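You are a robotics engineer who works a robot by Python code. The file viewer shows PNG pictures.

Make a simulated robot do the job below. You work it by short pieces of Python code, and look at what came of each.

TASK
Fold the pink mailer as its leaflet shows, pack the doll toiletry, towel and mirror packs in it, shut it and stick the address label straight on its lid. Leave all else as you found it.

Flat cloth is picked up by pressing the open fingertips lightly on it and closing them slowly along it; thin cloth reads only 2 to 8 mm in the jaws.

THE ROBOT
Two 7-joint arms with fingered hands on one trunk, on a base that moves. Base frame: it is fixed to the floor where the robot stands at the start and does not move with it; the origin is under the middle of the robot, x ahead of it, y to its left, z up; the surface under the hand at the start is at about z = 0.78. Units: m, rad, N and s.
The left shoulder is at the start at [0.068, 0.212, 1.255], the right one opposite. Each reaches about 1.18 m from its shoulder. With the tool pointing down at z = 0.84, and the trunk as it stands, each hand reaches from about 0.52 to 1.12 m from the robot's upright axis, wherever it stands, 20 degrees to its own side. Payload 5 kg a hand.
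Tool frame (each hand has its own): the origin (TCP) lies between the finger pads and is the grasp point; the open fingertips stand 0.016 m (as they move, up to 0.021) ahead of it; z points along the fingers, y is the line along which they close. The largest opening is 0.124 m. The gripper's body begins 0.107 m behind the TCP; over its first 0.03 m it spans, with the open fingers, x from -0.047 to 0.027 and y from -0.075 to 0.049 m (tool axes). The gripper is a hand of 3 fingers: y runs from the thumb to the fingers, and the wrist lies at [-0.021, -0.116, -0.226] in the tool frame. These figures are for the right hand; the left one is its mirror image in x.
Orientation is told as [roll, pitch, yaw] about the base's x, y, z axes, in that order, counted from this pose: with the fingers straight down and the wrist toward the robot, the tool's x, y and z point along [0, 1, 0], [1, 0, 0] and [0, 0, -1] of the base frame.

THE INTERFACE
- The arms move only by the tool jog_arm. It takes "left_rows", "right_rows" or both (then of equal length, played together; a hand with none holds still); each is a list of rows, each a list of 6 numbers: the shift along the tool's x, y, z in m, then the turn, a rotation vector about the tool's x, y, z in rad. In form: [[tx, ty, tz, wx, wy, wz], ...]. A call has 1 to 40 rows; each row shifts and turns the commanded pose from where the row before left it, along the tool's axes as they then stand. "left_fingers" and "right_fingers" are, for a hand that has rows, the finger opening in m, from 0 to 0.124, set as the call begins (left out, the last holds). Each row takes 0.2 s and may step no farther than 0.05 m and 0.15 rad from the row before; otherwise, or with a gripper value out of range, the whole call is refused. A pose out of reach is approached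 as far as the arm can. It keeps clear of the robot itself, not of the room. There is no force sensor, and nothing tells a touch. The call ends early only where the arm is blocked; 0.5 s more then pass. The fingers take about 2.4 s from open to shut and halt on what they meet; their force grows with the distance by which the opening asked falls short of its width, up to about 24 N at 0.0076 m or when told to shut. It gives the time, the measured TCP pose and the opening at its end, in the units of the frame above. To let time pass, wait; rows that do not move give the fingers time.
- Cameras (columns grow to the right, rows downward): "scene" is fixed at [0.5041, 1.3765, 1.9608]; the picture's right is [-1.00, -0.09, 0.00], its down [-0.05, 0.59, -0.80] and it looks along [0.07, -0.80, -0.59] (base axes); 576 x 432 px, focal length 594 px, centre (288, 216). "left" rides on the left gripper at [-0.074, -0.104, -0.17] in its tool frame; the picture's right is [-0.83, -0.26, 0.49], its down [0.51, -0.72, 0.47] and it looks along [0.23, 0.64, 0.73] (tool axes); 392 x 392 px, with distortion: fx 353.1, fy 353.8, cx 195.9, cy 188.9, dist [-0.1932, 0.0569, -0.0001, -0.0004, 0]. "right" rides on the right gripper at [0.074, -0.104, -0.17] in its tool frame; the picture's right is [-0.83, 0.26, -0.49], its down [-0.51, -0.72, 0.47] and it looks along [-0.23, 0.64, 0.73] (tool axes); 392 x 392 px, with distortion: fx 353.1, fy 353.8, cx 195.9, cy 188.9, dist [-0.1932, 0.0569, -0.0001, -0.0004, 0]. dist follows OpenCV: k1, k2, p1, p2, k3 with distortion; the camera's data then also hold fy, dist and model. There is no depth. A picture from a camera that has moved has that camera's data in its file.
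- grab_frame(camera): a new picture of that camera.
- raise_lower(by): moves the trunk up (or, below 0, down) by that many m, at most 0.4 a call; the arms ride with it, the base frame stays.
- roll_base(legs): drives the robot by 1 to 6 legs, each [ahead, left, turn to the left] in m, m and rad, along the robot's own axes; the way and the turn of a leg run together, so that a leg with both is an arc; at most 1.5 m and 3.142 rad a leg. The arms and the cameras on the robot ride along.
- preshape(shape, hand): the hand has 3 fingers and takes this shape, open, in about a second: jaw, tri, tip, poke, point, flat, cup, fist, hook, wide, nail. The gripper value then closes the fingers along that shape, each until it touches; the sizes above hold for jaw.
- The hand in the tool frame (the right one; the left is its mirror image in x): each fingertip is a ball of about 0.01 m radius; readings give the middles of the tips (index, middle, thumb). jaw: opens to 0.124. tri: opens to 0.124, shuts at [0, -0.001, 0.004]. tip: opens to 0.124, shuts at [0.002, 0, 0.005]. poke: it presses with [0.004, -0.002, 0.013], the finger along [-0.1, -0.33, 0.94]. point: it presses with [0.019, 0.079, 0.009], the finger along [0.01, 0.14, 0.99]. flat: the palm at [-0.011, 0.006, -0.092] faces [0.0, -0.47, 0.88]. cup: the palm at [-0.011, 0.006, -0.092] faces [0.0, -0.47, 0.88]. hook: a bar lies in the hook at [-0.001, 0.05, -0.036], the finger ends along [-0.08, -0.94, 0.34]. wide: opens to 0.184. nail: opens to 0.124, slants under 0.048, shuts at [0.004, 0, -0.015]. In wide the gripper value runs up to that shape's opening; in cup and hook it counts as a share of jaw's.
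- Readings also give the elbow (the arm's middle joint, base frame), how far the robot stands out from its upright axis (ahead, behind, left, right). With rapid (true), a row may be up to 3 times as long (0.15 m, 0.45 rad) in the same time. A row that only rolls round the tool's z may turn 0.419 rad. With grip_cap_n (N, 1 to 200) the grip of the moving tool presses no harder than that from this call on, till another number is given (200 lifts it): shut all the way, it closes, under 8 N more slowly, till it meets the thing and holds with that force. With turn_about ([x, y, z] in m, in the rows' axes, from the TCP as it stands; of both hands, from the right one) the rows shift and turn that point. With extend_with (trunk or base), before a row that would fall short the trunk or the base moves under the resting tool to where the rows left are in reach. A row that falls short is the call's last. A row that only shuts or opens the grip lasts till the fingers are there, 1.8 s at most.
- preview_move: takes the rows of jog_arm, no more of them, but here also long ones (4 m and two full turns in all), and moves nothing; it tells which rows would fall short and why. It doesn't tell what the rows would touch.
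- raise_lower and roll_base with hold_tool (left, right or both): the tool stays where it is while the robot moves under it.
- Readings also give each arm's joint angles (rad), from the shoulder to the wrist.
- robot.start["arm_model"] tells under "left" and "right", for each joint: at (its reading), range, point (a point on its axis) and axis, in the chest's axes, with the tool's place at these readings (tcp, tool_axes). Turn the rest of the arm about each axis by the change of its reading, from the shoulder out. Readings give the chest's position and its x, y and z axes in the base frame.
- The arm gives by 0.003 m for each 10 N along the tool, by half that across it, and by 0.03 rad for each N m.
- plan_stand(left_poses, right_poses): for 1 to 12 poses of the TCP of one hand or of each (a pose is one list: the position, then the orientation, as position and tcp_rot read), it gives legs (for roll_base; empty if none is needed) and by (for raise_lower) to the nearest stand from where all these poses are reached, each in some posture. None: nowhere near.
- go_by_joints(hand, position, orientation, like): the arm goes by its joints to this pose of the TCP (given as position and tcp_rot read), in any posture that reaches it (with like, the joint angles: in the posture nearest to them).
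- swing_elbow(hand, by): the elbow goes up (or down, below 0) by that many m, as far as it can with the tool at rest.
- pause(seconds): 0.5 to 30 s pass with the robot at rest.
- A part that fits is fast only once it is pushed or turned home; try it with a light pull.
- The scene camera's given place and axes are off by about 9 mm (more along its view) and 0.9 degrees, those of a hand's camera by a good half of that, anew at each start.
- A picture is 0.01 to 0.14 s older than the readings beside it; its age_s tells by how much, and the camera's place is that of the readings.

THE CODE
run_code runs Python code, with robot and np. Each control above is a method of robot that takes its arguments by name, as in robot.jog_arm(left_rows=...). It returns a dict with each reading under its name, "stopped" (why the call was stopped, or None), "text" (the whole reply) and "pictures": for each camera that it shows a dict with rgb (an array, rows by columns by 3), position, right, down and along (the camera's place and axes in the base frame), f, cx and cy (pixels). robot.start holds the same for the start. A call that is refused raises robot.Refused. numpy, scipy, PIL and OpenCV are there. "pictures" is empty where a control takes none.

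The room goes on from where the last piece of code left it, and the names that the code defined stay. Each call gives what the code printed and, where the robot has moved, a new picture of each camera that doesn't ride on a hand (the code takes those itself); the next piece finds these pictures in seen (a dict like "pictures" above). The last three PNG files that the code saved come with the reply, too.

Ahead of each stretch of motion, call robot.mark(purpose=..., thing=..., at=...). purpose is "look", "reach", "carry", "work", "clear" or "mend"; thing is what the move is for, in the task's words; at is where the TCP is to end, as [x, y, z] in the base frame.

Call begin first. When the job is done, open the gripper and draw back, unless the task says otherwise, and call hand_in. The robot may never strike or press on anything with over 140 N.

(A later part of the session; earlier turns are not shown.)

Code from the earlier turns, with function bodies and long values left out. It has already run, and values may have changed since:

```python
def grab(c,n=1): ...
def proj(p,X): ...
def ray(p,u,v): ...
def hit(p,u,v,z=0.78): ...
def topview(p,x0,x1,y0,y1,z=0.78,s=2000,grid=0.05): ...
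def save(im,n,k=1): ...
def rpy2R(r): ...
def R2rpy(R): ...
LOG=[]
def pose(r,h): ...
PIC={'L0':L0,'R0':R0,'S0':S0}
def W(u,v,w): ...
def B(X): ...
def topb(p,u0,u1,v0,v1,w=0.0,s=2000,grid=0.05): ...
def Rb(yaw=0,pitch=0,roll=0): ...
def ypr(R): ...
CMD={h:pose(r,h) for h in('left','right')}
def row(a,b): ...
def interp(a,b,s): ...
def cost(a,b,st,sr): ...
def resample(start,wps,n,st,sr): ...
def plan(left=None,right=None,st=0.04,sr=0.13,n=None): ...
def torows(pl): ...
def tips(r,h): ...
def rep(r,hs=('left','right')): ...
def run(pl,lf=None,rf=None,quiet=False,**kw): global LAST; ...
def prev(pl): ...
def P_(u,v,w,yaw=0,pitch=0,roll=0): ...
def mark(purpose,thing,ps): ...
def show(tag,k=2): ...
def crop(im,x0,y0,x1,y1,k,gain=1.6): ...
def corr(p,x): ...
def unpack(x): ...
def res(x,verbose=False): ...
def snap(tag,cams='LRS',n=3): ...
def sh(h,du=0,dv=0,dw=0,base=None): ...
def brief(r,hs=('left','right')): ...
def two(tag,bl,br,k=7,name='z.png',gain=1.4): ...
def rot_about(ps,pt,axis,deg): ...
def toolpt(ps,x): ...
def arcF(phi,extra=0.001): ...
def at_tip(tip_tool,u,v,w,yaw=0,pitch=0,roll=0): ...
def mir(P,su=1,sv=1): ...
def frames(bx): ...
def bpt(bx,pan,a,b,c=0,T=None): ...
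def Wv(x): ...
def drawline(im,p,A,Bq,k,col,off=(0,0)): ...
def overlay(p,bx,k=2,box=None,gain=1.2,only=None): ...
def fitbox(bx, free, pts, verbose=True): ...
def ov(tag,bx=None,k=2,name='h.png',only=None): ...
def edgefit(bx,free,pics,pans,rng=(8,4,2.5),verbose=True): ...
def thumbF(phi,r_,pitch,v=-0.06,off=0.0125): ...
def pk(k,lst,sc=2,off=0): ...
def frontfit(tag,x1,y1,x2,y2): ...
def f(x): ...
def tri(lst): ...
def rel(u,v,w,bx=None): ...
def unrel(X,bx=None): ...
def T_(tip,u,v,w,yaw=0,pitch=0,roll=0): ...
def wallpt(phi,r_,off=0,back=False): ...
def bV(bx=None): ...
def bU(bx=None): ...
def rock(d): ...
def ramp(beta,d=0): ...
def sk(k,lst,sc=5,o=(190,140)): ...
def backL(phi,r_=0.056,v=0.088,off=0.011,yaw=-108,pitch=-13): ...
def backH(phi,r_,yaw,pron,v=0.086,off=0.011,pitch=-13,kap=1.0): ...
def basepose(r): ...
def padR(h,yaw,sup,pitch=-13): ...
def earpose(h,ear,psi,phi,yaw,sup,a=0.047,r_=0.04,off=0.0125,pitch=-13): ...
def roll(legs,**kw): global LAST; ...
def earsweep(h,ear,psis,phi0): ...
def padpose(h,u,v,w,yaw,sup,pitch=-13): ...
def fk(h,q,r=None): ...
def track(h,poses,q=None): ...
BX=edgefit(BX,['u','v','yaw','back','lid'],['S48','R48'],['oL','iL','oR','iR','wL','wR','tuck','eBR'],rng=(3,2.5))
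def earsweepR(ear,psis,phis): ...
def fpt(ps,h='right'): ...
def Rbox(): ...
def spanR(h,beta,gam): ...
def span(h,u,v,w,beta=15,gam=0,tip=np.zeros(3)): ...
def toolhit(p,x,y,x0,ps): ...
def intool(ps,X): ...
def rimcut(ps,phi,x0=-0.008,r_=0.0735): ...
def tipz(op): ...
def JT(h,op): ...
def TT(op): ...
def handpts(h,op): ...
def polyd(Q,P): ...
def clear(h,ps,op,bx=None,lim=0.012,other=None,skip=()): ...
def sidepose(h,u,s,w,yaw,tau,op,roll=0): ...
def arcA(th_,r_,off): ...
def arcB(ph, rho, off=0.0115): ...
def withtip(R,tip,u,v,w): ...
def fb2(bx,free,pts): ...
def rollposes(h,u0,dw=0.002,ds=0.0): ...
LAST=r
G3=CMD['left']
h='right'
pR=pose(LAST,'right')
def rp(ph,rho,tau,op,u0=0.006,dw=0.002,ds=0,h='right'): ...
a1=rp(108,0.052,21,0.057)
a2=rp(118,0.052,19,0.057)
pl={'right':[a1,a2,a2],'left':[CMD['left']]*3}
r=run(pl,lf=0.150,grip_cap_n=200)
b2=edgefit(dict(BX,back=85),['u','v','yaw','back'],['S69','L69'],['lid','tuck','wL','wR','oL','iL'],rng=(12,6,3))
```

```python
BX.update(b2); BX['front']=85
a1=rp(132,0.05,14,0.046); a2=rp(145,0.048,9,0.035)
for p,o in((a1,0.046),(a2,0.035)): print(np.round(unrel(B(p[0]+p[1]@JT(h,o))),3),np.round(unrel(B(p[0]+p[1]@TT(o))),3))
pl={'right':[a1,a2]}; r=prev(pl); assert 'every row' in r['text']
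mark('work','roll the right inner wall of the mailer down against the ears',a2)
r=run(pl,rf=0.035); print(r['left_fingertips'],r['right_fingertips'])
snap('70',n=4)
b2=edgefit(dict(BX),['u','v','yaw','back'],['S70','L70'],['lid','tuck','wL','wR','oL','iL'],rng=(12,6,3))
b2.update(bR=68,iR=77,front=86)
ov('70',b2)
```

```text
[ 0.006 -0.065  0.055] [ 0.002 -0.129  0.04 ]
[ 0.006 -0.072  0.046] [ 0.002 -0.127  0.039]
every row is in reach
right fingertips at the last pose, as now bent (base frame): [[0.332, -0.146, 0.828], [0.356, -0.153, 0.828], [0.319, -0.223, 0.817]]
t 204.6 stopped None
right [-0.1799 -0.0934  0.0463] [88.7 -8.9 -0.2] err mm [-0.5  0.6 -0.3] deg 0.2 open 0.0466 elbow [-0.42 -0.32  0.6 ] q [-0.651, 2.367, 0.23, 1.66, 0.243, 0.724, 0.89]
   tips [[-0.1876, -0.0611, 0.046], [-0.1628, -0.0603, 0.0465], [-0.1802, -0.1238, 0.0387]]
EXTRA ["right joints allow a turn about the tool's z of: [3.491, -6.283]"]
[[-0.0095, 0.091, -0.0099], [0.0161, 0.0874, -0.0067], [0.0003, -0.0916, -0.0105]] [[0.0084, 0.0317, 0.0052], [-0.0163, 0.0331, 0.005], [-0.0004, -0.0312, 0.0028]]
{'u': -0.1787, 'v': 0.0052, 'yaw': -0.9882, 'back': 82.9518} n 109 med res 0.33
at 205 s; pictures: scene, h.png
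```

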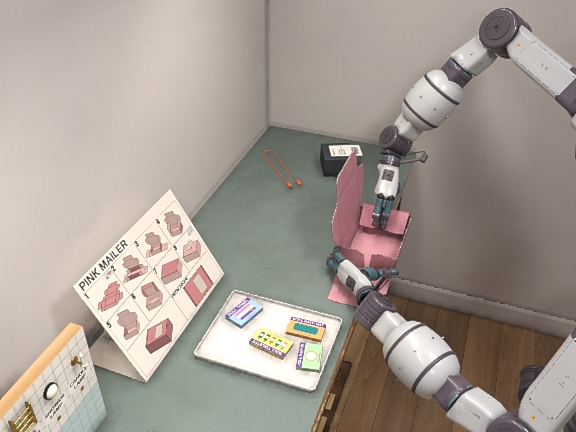

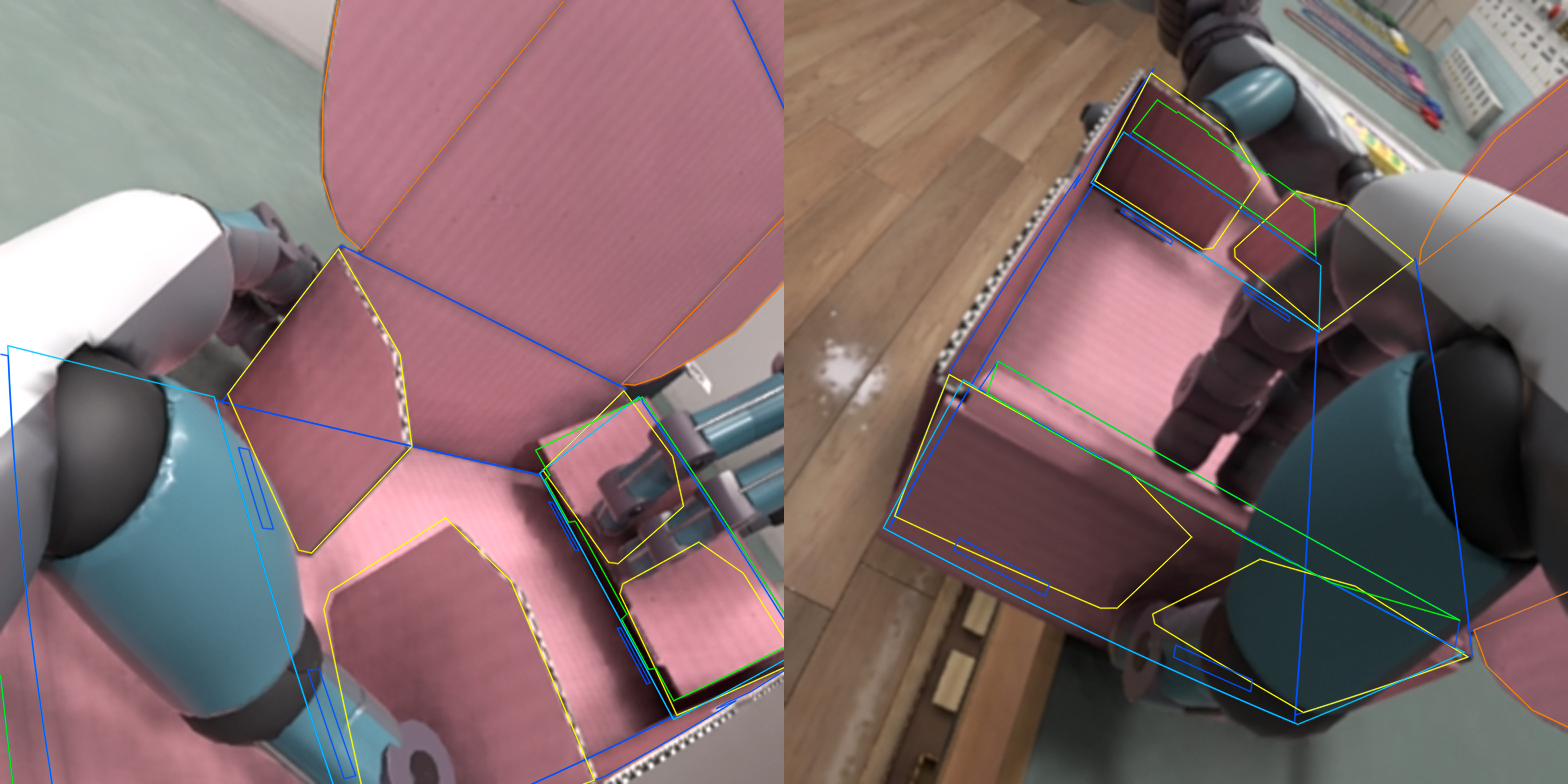

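```python
BX.update(b2); BX['front']=86
a1=rp(152,0.047,6,0.03)
print(np.round(row(CMD['right'],a1),4))
pl={'right':[interp(CMD['right'],a1,0.6),a1,a1]}; r=prev(pl); assert 'every row' in r['text']
mark('work','press the right inner wall of the mailer out against the ears',a1)
r=run(pl,rf=0.0); print(r['left_fingertips'],r['right_fingertips'])
snap('71',n=4)
b2=edgefit(dict(BX),['u','v','yaw','back'],['S71','L71'],['lid','tuck','wL','wR','oL','iL'],rng=(12,6,3))
b2.update(bR=72,iR=80,front=86)
ov('71',b2)
```

```text
[-0.001  -0.0032  0.0016  0.0524  0.0008 -0.0061]
every row is in reach
right fingertips at the last pose, as now bent (base frame): [[0.33, -0.156, 0.824], [0.354, -0.162, 0.823], [0.322, -0.219, 0.818]]
t 205.8 stopped None
right [-0.1778 -0.0966  0.0436] [88.6 -6.2 -0. ] err mm [ 0.7  0.4 -0.9] deg 0.4 open 0.033 elbow [-0.42 -0.32  0.61] q [-0.642, 2.372, 0.237, 1.667, 0.182, 0.688, 0.949]
   tips [[-0.1849, -0.0752, 0.0437], [-0.1624, -0.074, 0.0432], [-0.1778, -0.1178, 0.0391]]
EXTRA ["right joints allow a turn about the tool's z of: [3.491, -6.283]"]
[[-0.0073, 0.0903, -0.0085], [0.016, 0.0875, -0.0056], [0.0001, -0.0926, -0.0103]] [[0.0076, 0.0211, 0.0022], [-0.0149, 0.0227, 0.0029], [-0.0005, -0.0216, 0.0022]]
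{'u': -0.1776, 'v': 0.0099, 'yaw': 0.4246, 'back': 84.473} n 107 med res 0.69
at 207 s; pictures: scene, h.png
```

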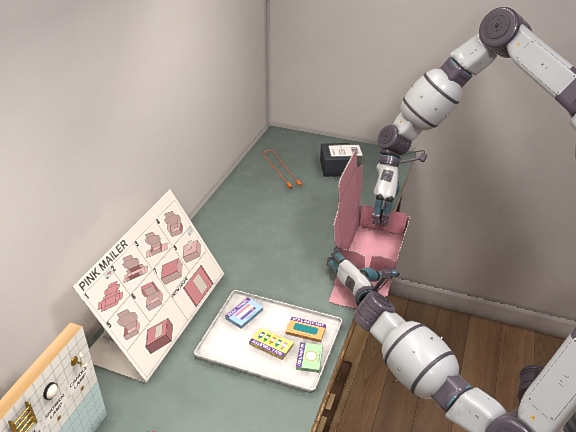

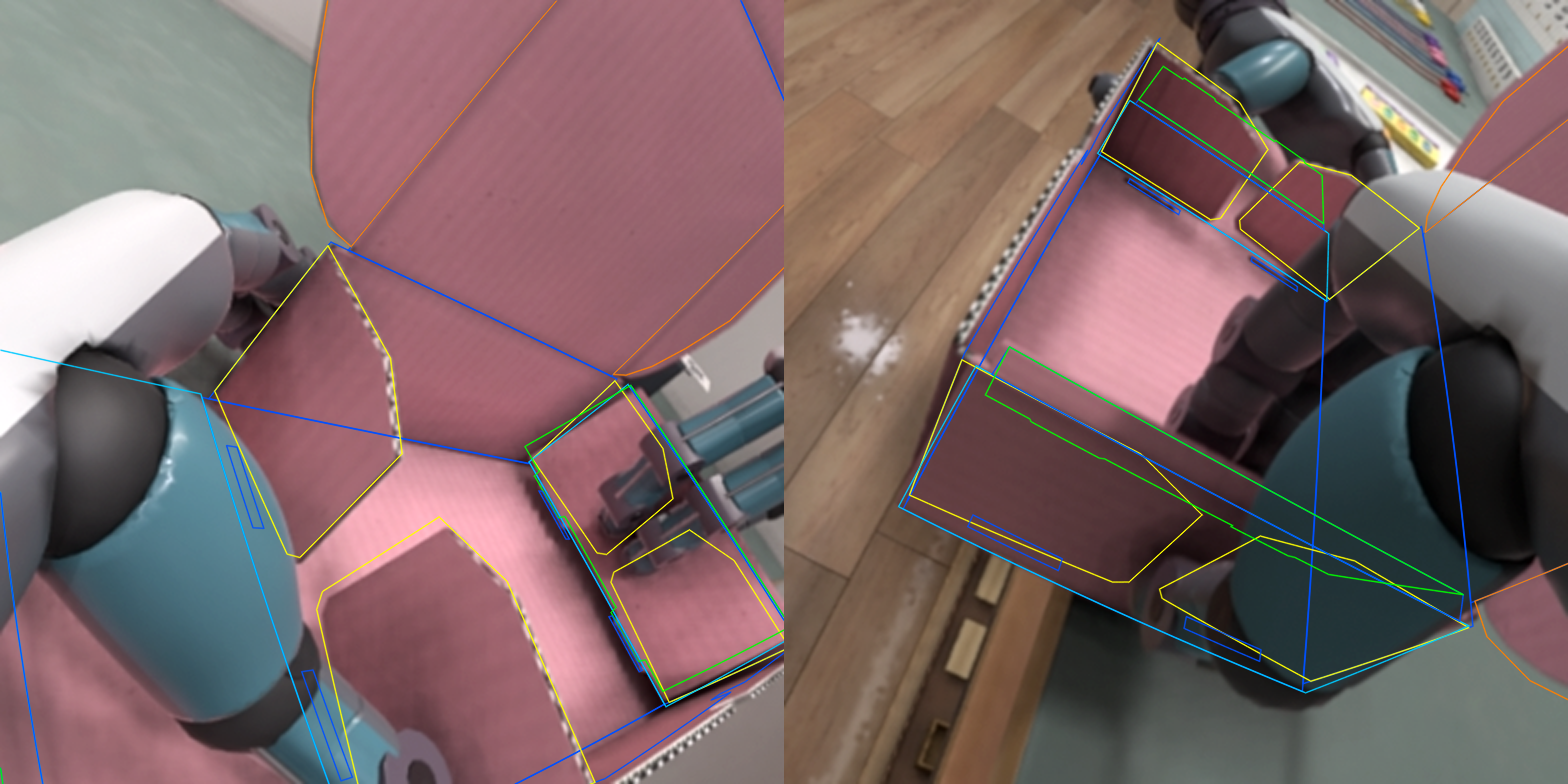

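```python
BX.update(b2); BX['front']=86
pR=pose(LAST,'right'); print('tips now',unrel(B(pR[0]+np.array(LAST['right_fingertips'])@pR[1].T)).round(4))
a1=rp(180,0.04,1,0.011,dw=0.0)
print(np.round(row(CMD['right'],a1),4))
pl={'right':[interp(CMD['right'],a1,0.35),interp(CMD['right'],a1,0.7),a1,a1]}; r=prev(pl); assert 'every row' in r['text']
mark('work','press the right inner wall of the mailer out against the ears',a1)
r=run(pl); print(r['left_fingertips'],r['right_fingertips'])
snap('72',n=4)
b2=edgefit(dict(BX),['u','v','yaw','back'],['S72','L72'],['lid','tuck','wL','wR','oL','iL'],rng=(12,6,3))
b2.update(bR=85,iR=90,front=86)
ov('72',b2)
save(np.hstack([crop(PIC['L72']['rgb'],242,180,392,370,5,1.8),crop(PIC['S72']['rgb'],345,190,421,266,12,1.4)[:0].reshape(0,0,3).repeat(1,0) if False else np.pad(crop(PIC['S72']['rgb'],345,190,421,266,12,1.4),((0,38),(0,0),(0,0)))]),'a.png')
```

```text
tips now [[-0.008  -0.085   0.0437]
 [ 0.0146 -0.084   0.0432]
 [-0.0012 -0.1277  0.0391]]
[-0.0038 -0.0065  0.0046  0.0873  0.0015 -0.0246]
every row is in reach
right fingertips at the last pose, as now bent (base frame): [[0.328, -0.18, 0.816], [0.351, -0.183, 0.816], [0.329, -0.21, 0.817]]
t 208.6 stopped None
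right [-0.1767 -0.1024  0.0407] [90.3 -1.1 -0.3] err mm [-2.   0.6  1.5] deg 0.4 open 0.0171 elbow [-0.41 -0.31  0.62] q [-0.628, 2.407, 0.229, 1.674, 0.089, 0.649, 1.026]
   tips [[-0.1847, -0.0873, 0.0379], [-0.1617, -0.0872, 0.0377], [-0.1763, -0.1151, 0.039]]
EXTRA ["right joints allow a turn about the tool's z of: [3.491, -6.283]"]
[[-0.0076, 0.0909, -0.0097], [0.016, 0.0875, -0.0056], [-0.0009, -0.0918, -0.009]] [[0.0079, 0.015, 0.0031], [-0.0151, 0.015, 0.0034], [-0.0003, -0.0128, 0.0014]]
{'u': -0.1757, 'v': 0.0103, 'yaw': 0.6937, 'back': 84.5016} n 115 med res 0.28
at 209 s; pictures: scene, h.png, a.png
```

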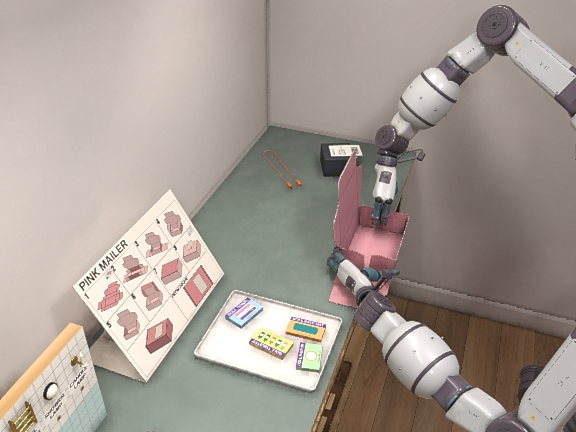

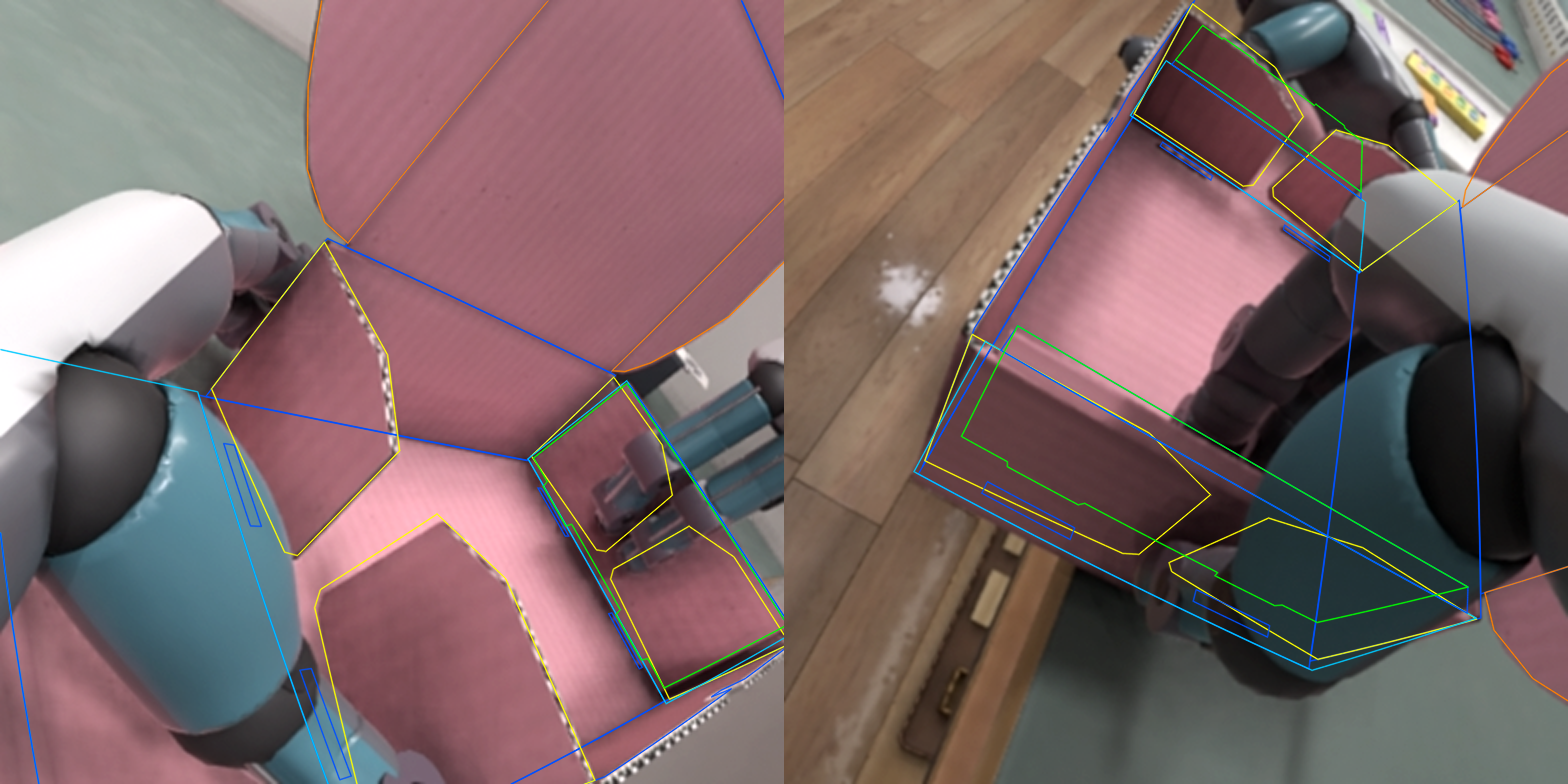

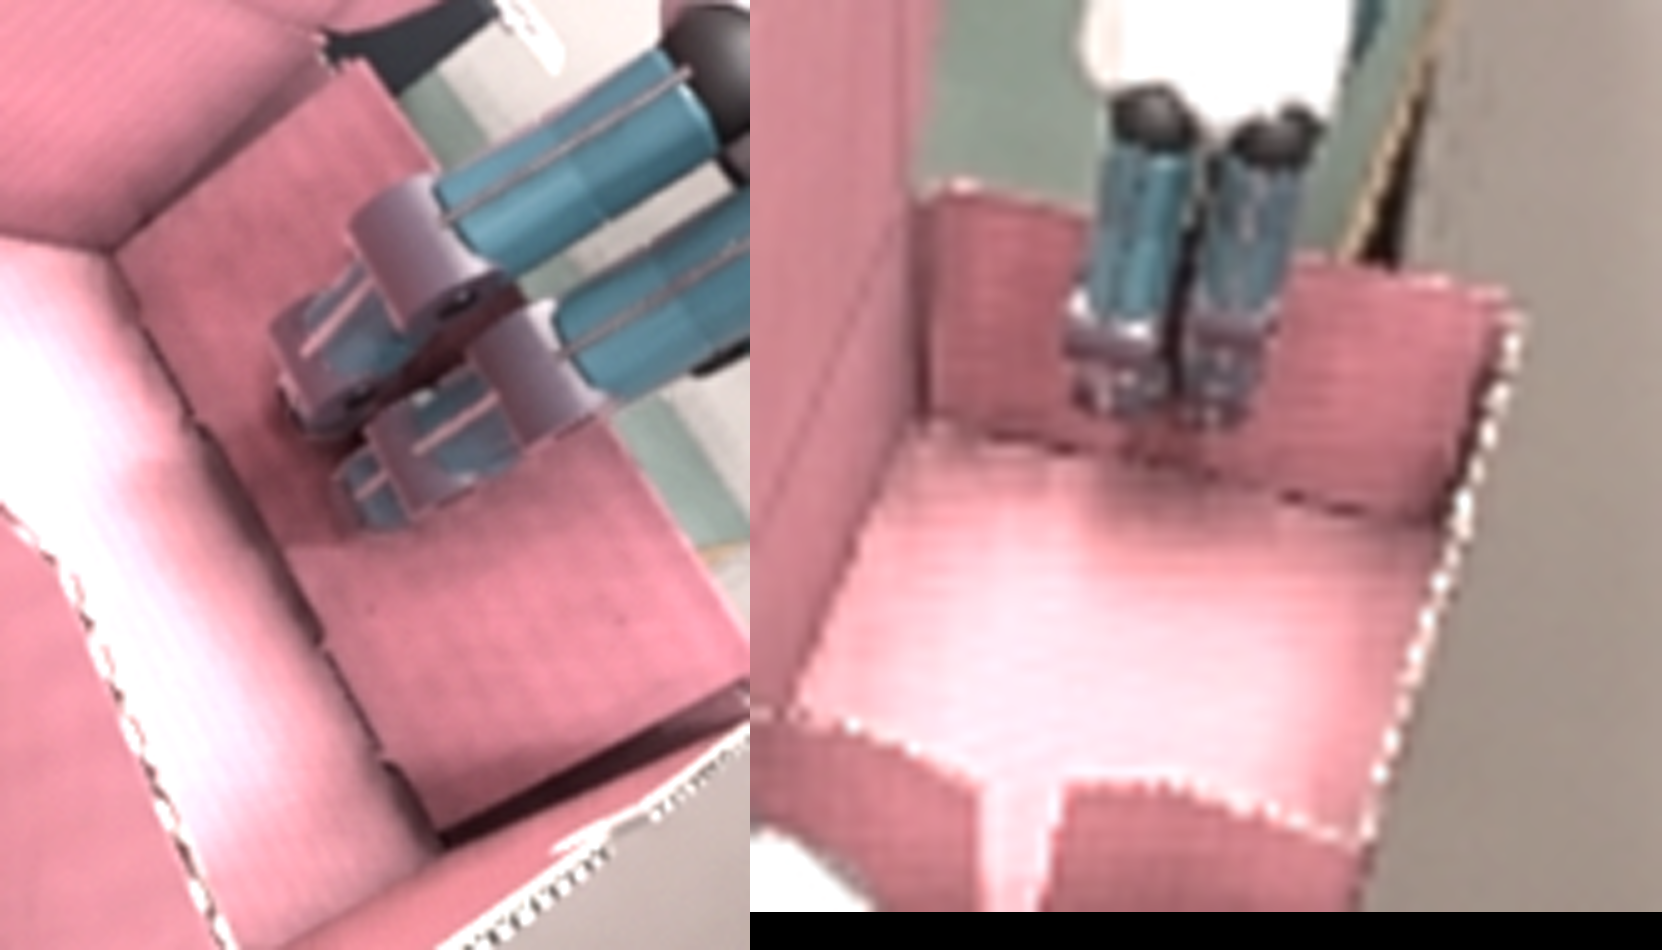

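```python
BX.update(b2); BX['front']=86
d1=sh('right',0,0,-0.004); d2=sh('right',0,0,-0.008)
mark('work','press the right inner wall down so its tabs click into the slots',d2)
r=run({'right':[d1,d2,d2]}); print(r['left_fingertips'],r['right_fingertips'])
print(r['text'][-400:])
snap('73',n=4)
save(np.hstack([crop(PIC['L72']['rgb'],252,210,362,370,6,1.8),crop(PIC['L73']['rgb'],252,210,362,370,6,1.8)]),'a.png')
save(np.hstack([crop(PIC['R72']['rgb'],50,130,200,280,5,1.8),crop(PIC['R73']['rgb'],50,130,200,280,5,1.8)]),'b.png')
```

```text
t 209.5 stopped None
right [-0.1761 -0.1036  0.0384] [90.2 -0.9 -0.3] err mm [-1.3 -0.6  7.2] deg 0.4 open 0.0181 elbow [-0.41 -0.31  0.61] q [-0.637, 2.409, 0.23, 1.667, 0.091, 0.648, 1.023]
   tips [[-0.1842, -0.0908, 0.0371], [-0.161, -0.0901, 0.0369], [-0.176, -0.1154, 0.0367]]
EXTRA ["right joints allow a turn about the tool's z of: [3.491, -6.283]"]
[[-0.0076, 0.0909, -0.0097], [0.016, 0.0875, -0.0056], [-0.0002, -0.0913, -0.0096]] [[0.0081, 0.0128, 0.0015], [-0.0151, 0.0135, 0.0018], [0.0, -0.0118, 0.0015]]
1.667, 0.091, 0.648, 1.023]
right_elbow: [0.0539, -0.3378, 1.3924]
right joints allow a turn about the tool's z of: [3.491, -6.283]
trunk travel left (down, up): [-0.45, 0.113]
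robot x, y, heading: [-0.2135, 0.2689, -0.236]
stands out: [0.762, 0.26, 0.456, 0.615]
chest position: [-0.1672, 0.2582, 1.2643]
chest axes: [[0.8764, -0.2096, -0.4336], [0.2325, 0.9726, -0.0002], [0.4218, -0.1007, 0.9011]]
at 210 s; pictures: scene, a.png, b.png
```

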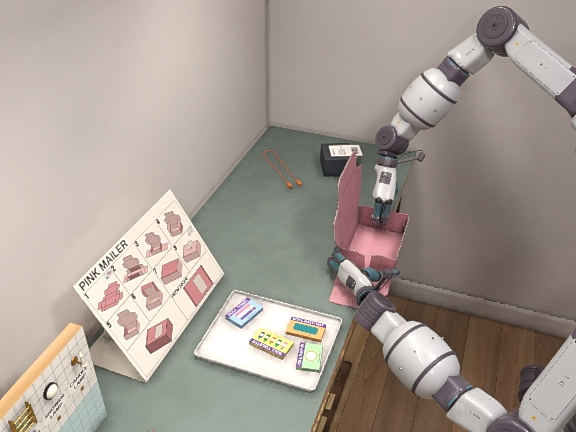

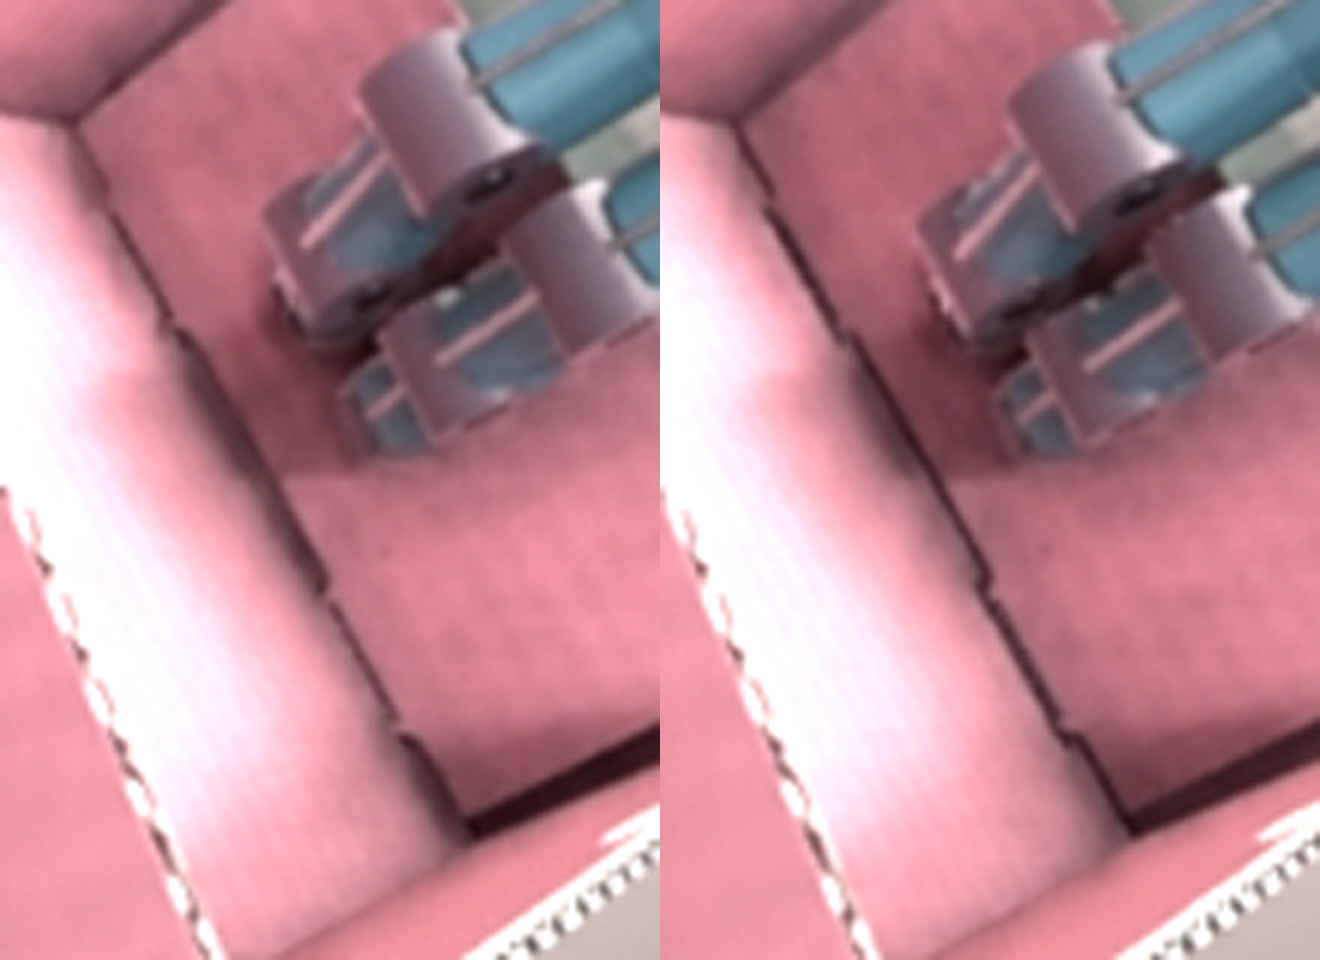

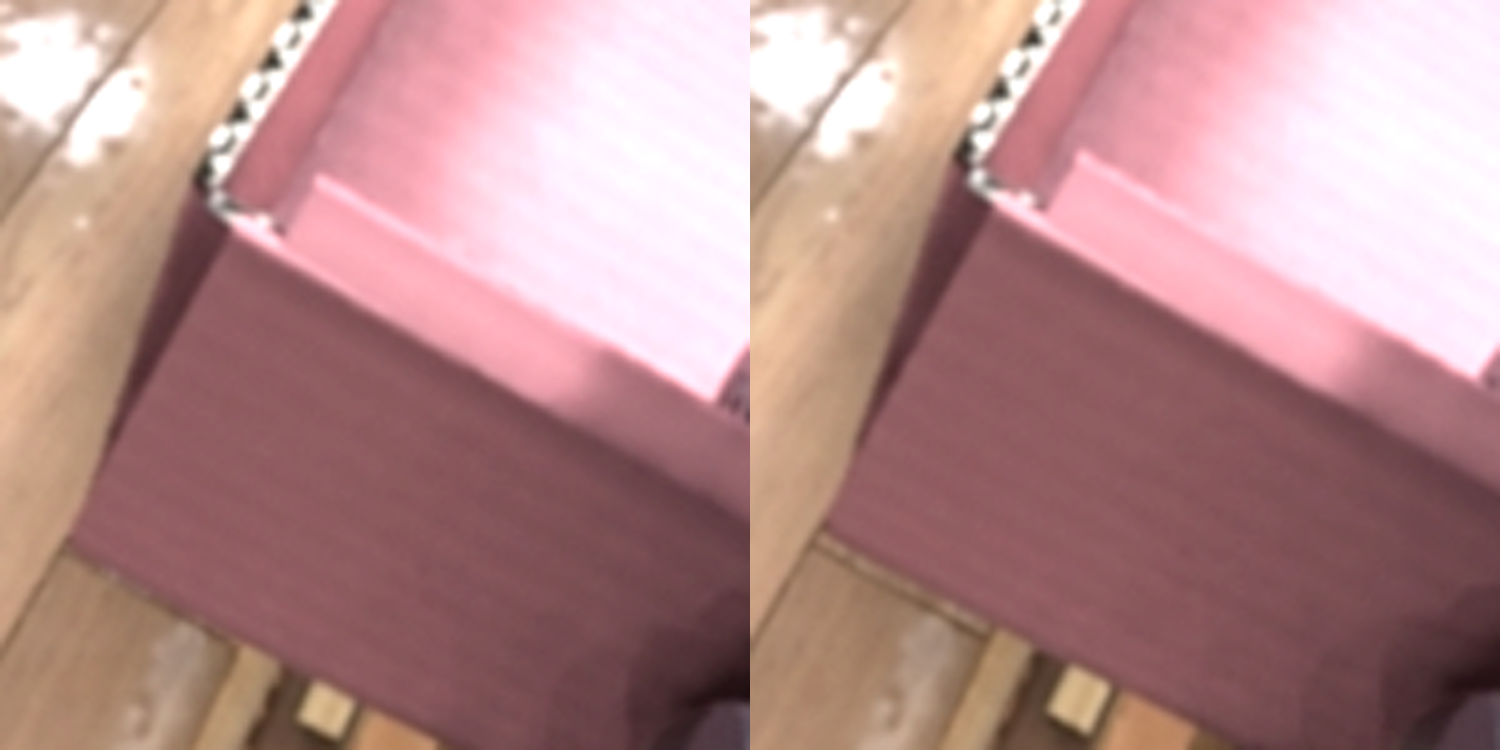

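```python
print(LAST['text']); print([k for k in LAST.keys()])
print([ (i,[l for l in r['text'].split('\n') if 'click' in l.lower() or 'hear' in l.lower() or 'sound' in l.lower()]) for i,r in enumerate(LOG) if any(w in r['text'].lower() for w in('click','hear','sound'))])
snap('74',n=10)
save(np.hstack([crop(PIC['L74']['rgb'],258,228,298,278,20,1.7),crop(PIC['L74']['rgb'],296,300,336,350,20,1.7)]),'a.png')
save(np.hstack([crop(PIC['R74']['rgb'],85,150,125,190,20,1.5),crop(PIC['L74']['rgb'],295,175,335,215,20,1.5)]),'b.png')
```

```text
t: 209.5
left_position: [0.3852, 0.0024, 0.8134]
left_tcp_rot: [-1.304, -0.002, -0.427]
left_opening: 0.1625
left_shape: wide
left_fingertips: [[-0.0076, 0.0909, -0.0097], [0.016, 0.0875, -0.0056], [-0.0002, -0.0913, -0.0096]]
left_joint angles: [0.695, 0.368, -0.602, 1.717, 1.391, -0.592, 0.442]
left_elbow: [0.0725, 0.5775, 0.8254]
right_position: [0.3318, -0.1966, 0.8184]
right_tcp_rot: [-0.005, -0.016, 1.316]
right_opening: 0.0181
right_shape: wide
right_fingertips: [[0.0081, 0.0128, 0.0015], [-0.0151, 0.0135, 0.0018], [0.0, -0.0118, 0.0015]]
right_joint angles: [-0.637, 2.409, 0.23, 1.667, 0.091, 0.648, 1.023]
right_elbow: [0.0539, -0.3378, 1.3924]
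right joints allow a turn about the tool's z of: [3.491, -6.283]
trunk travel left (down, up): [-0.45, 0.113]
robot x, y, heading: [-0.2135, 0.2689, -0.236]
stands out: [0.762, 0.26, 0.456, 0.615]
chest position: [-0.1672, 0.2582, 1.2643]
chest axes: [[0.8764, -0.2096, -0.4336], [0.2325, 0.9726, -0.0002], [0.4218, -0.1007, 0.9011]]
['stopped', 'text', 't', 'left_position', 'left_tcp_rot', 'left_opening', 'left_shape', 'left_fingertips', 'left_joint angles', 'left_elbow', 'right_position', 'right_tcp_rot', 'right_opening', 'right_shape', 'right_fingertips', 'right_joint angles', 'right_elbow', "right joints allow a turn about the tool's z of", 'trunk travel left (down, up)', 'robot x, y, heading', 'stands out', 'chest position', 'chest axes', 'pictures']
[]
at 210 s; pictures: a.png, b.png
```

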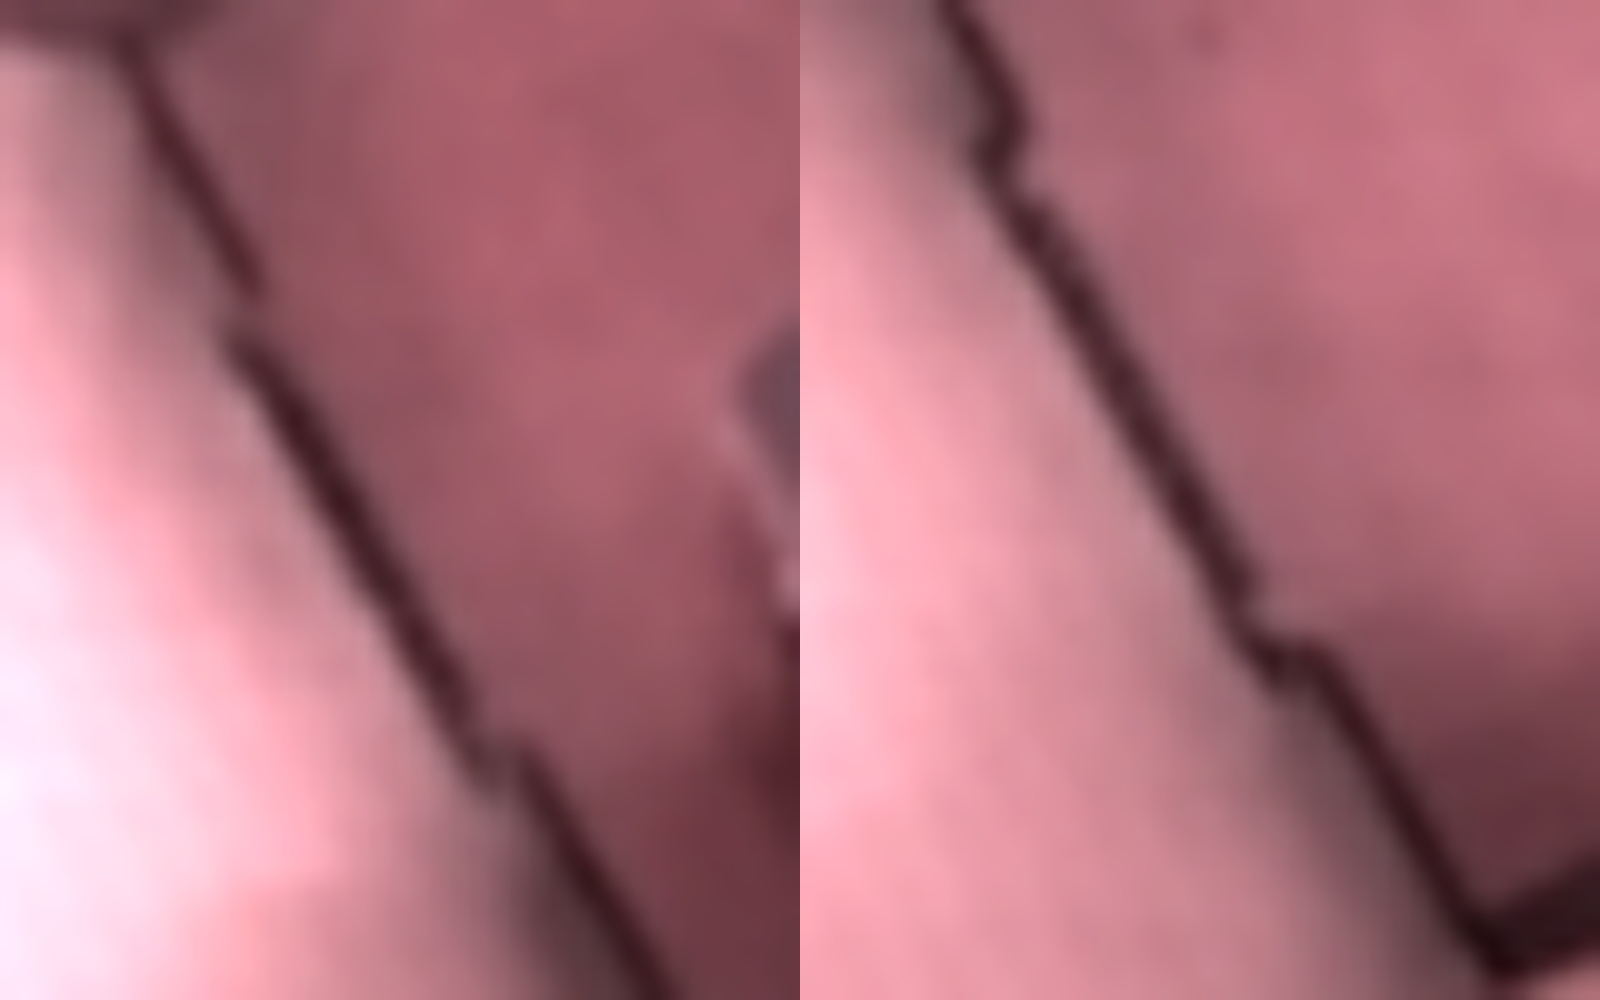

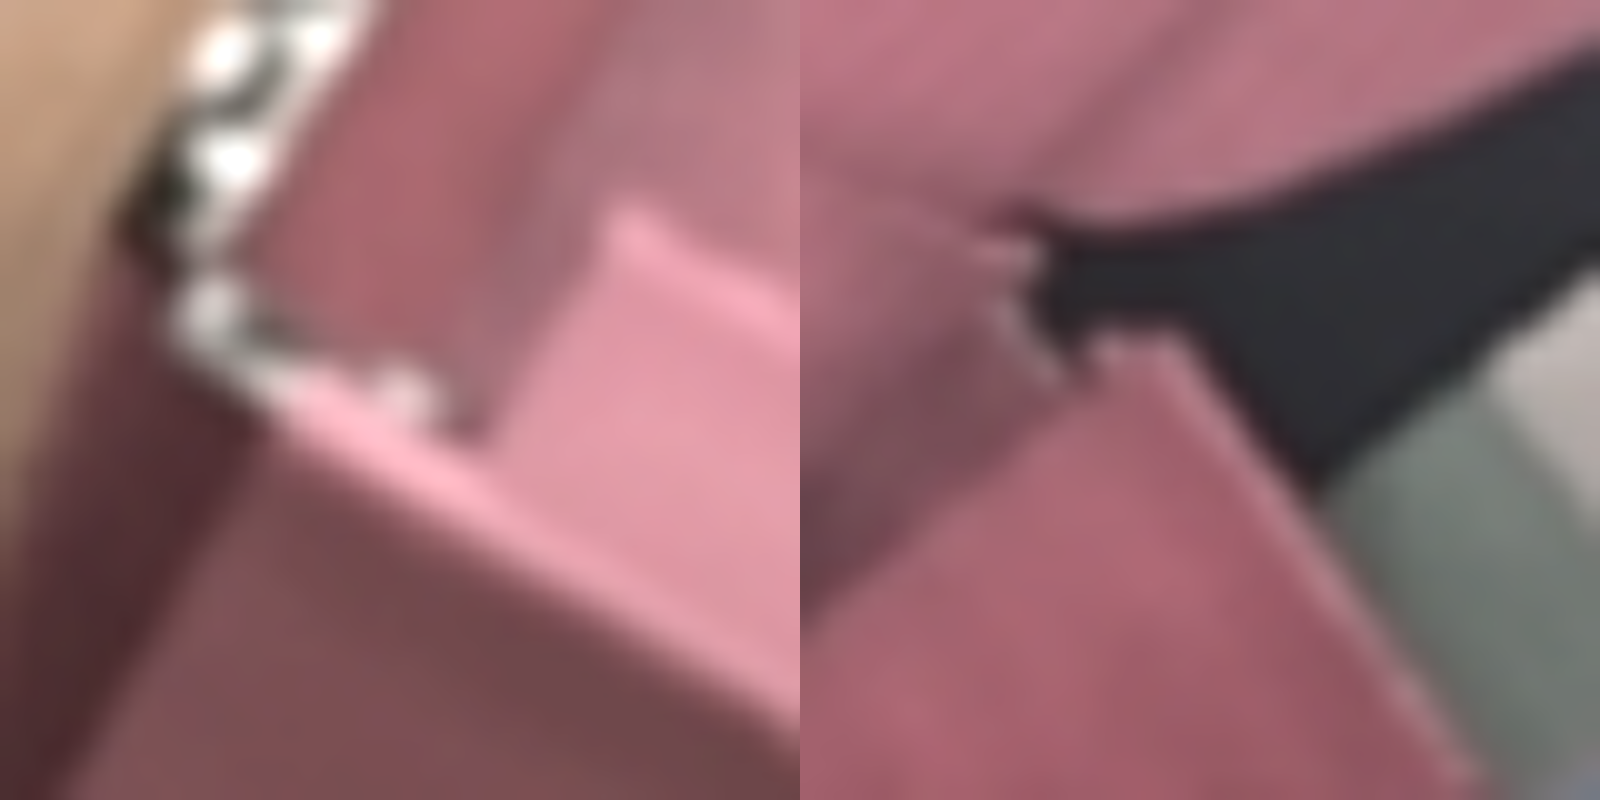

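```python
pR=pose(LAST,'right')
base_=sh('right',0,0,0.008)
low=sh('right',0,0,-0.0175,base_)
print(unrel(B(low[0])).round(4))
mark('work','press the foot of the right inner wall out so its tabs drop into the slots',low)
r=run({'right':[sh('right',0,0,0.005)]},rf=0.019); print(r['right_fingertips'])
r=run({'right':[interp(CMD['right'],low,0.5),low]}); print(r['right_fingertips'])
snap('75',n=4,cams='LR')
r=run({'right':[low]},rf=0.0,grip_cap_n=10); print(r['right_fingertips'])
snap('76',n=6)
save(np.hstack([crop(PIC['L75']['rgb'],252,175,392,370,5,1.8),crop(PIC['L76']['rgb'],252,175,392,370,5,1.8)]),'a.png')
save(np.hstack([crop(PIC['R75']['rgb'],50,100,200,280,5,1.8),crop(PIC['R76']['rgb'],50,100,200,280,5,1.8)]),'b.png')
```

```text
[-0.0004 -0.1133  0.0217]
t 210.2 stopped None
right [-0.176  -0.1012  0.0373] [90.3 -1.1 -0.1] err mm [-1.2  1.8  1.1] deg 0.2 open 0.0207 elbow [-0.41 -0.31  0.61] q [-0.634, 2.407, 0.229, 1.672, 0.089, 0.646, 1.023]
   tips [[-0.1842, -0.0873, 0.0351], [-0.1608, -0.0877, 0.0367], [-0.1754, -0.1165, 0.0356]]
EXTRA ["right joints allow a turn about the tool's z of: [3.491, -6.283]"]
[[0.0082, 0.0139, 0.0024], [-0.0152, 0.0134, 0.0009], [-0.0005, -0.0153, 0.0014]]
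t 211.3 stopped None
right [-0.1739 -0.1015  0.0219] [90.2 -1.1  0. ] err mm [0.8 1.5 0.2] deg 0.2 open 0.0183 elbow [-0.4  -0.31  0.6 ] q [-0.668, 2.407, 0.244, 1.658, 0.093, 0.639, 1.011]
   tips [[-0.1828, -0.0829, 0.018], [-0.1582, -0.0827, 0.0181], [-0.1734, -0.1181, 0.0183]]
EXTRA ["right joints allow a turn about the tool's z of: [3.491, -6.283]"]
[[0.0088, 0.0186, 0.0043], [-0.0158, 0.0187, 0.0042], [-0.0005, -0.0166, 0.0033]]
t 212.3 stopped None
right [-0.1757 -0.1029  0.0229] [90.2 -1.1 -0.1] err mm [-1.   0.1  1.2] deg 0.3 open 0.0149 elbow [-0.4  -0.31  0.6 ] q [-0.668, 2.407, 0.243, 1.656, 0.093, 0.637, 1.011]
   tips [[-0.183, -0.0885, 0.0195], [-0.1609, -0.0876, 0.0191], [-0.1759, -0.1188, 0.0198]]
EXTRA ["right joints allow a turn about the tool's z of: [3.491, -6.283]"]
[[0.0072, 0.0144, 0.0037], [-0.0149, 0.0152, 0.0041], [0.0002, -0.0159, 0.0028]]
at 213 s; pictures: scene, a.png, b.png
```

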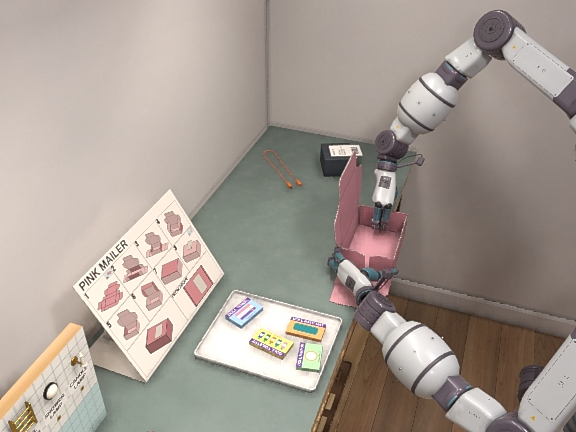

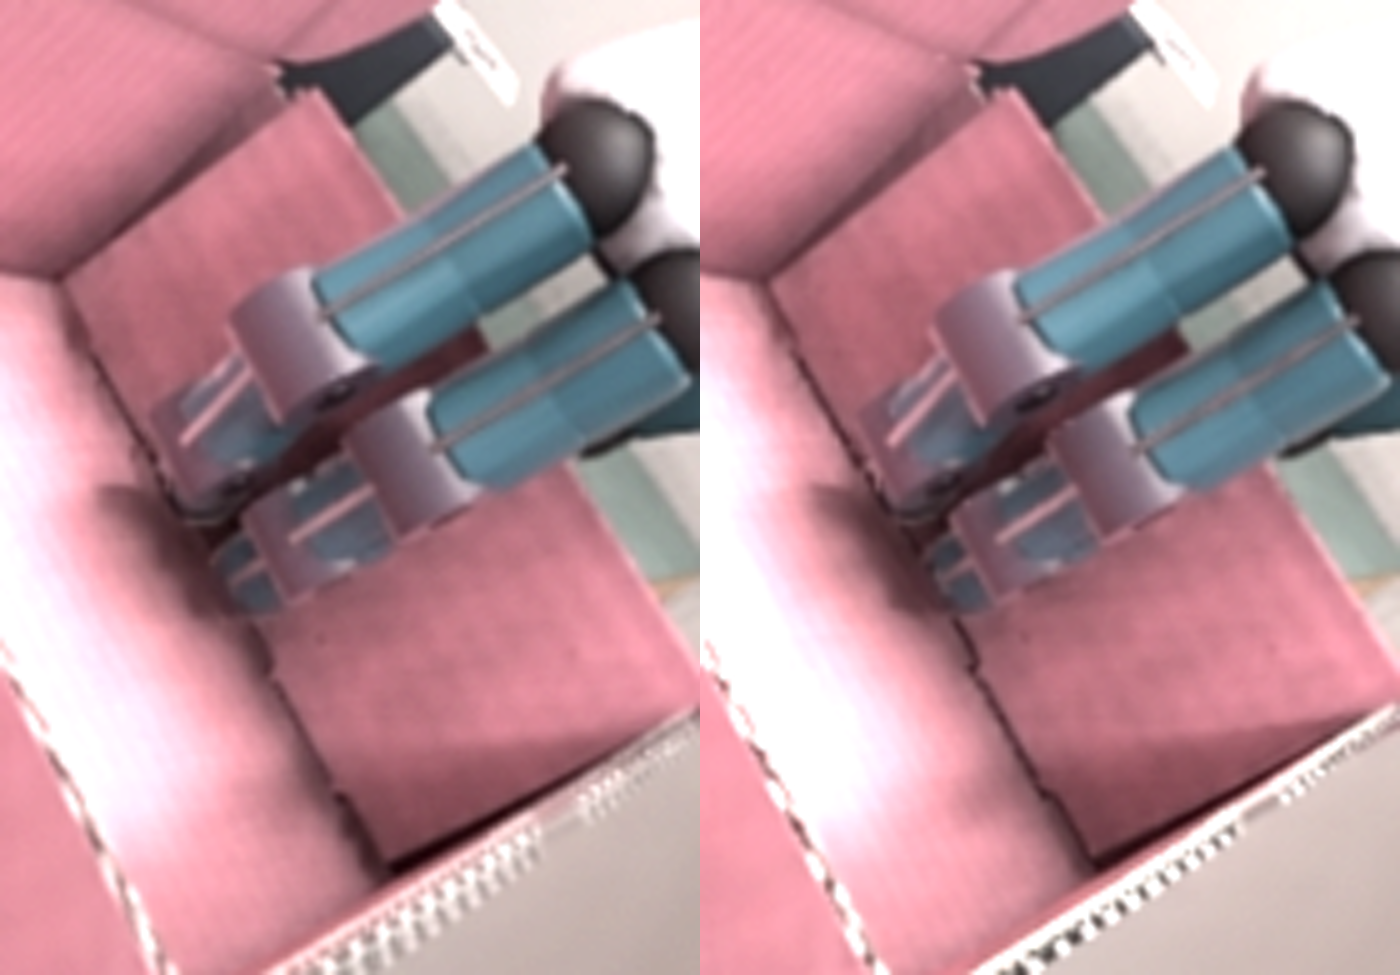

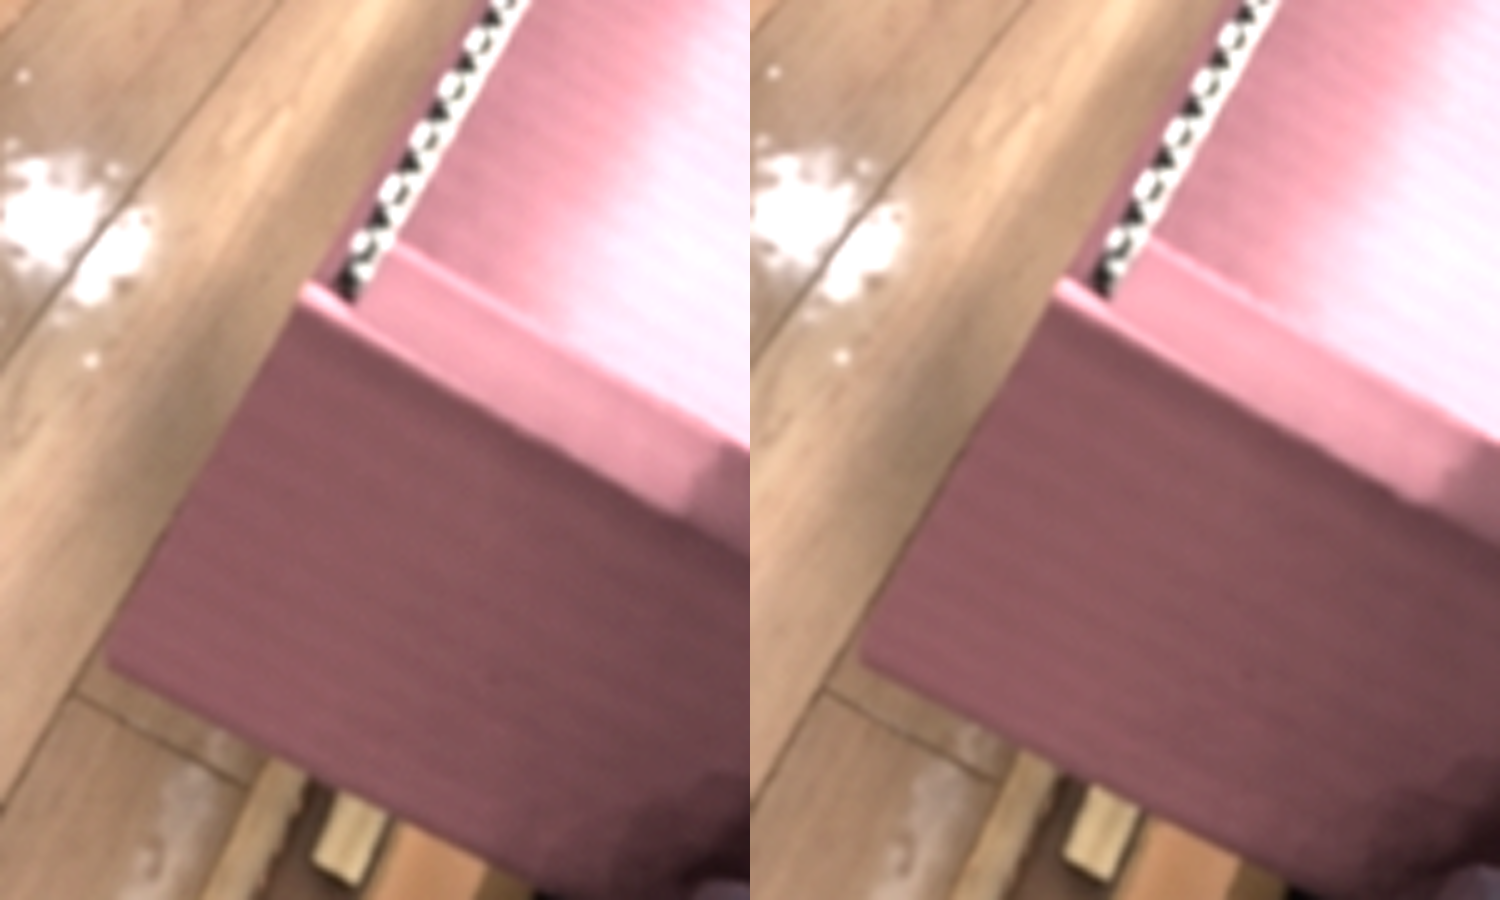

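```python
snap('77',n=10)
save(np.hstack([crop(PIC['L74']['rgb'],296,300,336,355,16,1.7),crop(PIC['L77']['rgb'],296,300,336,355,16,1.7)]),'a.png')
save(np.hstack([crop(PIC['L74']['rgb'],295,175,335,215,16,1.5),crop(PIC['L77']['rgb'],295,175,335,215,16,1.5)]),'b.png')
b2=edgefit(dict(BX),['u','v','yaw','back'],['S77','L77'],['lid','tuck','wL','wR','oL','iL'],rng=(12,6,3))
b2.update(bR=70,iR=110,front=92)
ov('77',b2); print(LAST['left_fingertips'],LAST['left_opening'])
```

```text
{'u': -0.1765, 'v': 0.01, 'yaw': 1.229, 'back': 84.6196} n 119 med res 0.32
[[-0.0077, 0.0877, -0.0075], [0.0161, 0.0838, -0.0038], [-0.0002, -0.0891, -0.0085]] 0.1572
at 213 s; pictures: a.png, b.png, h.png
```

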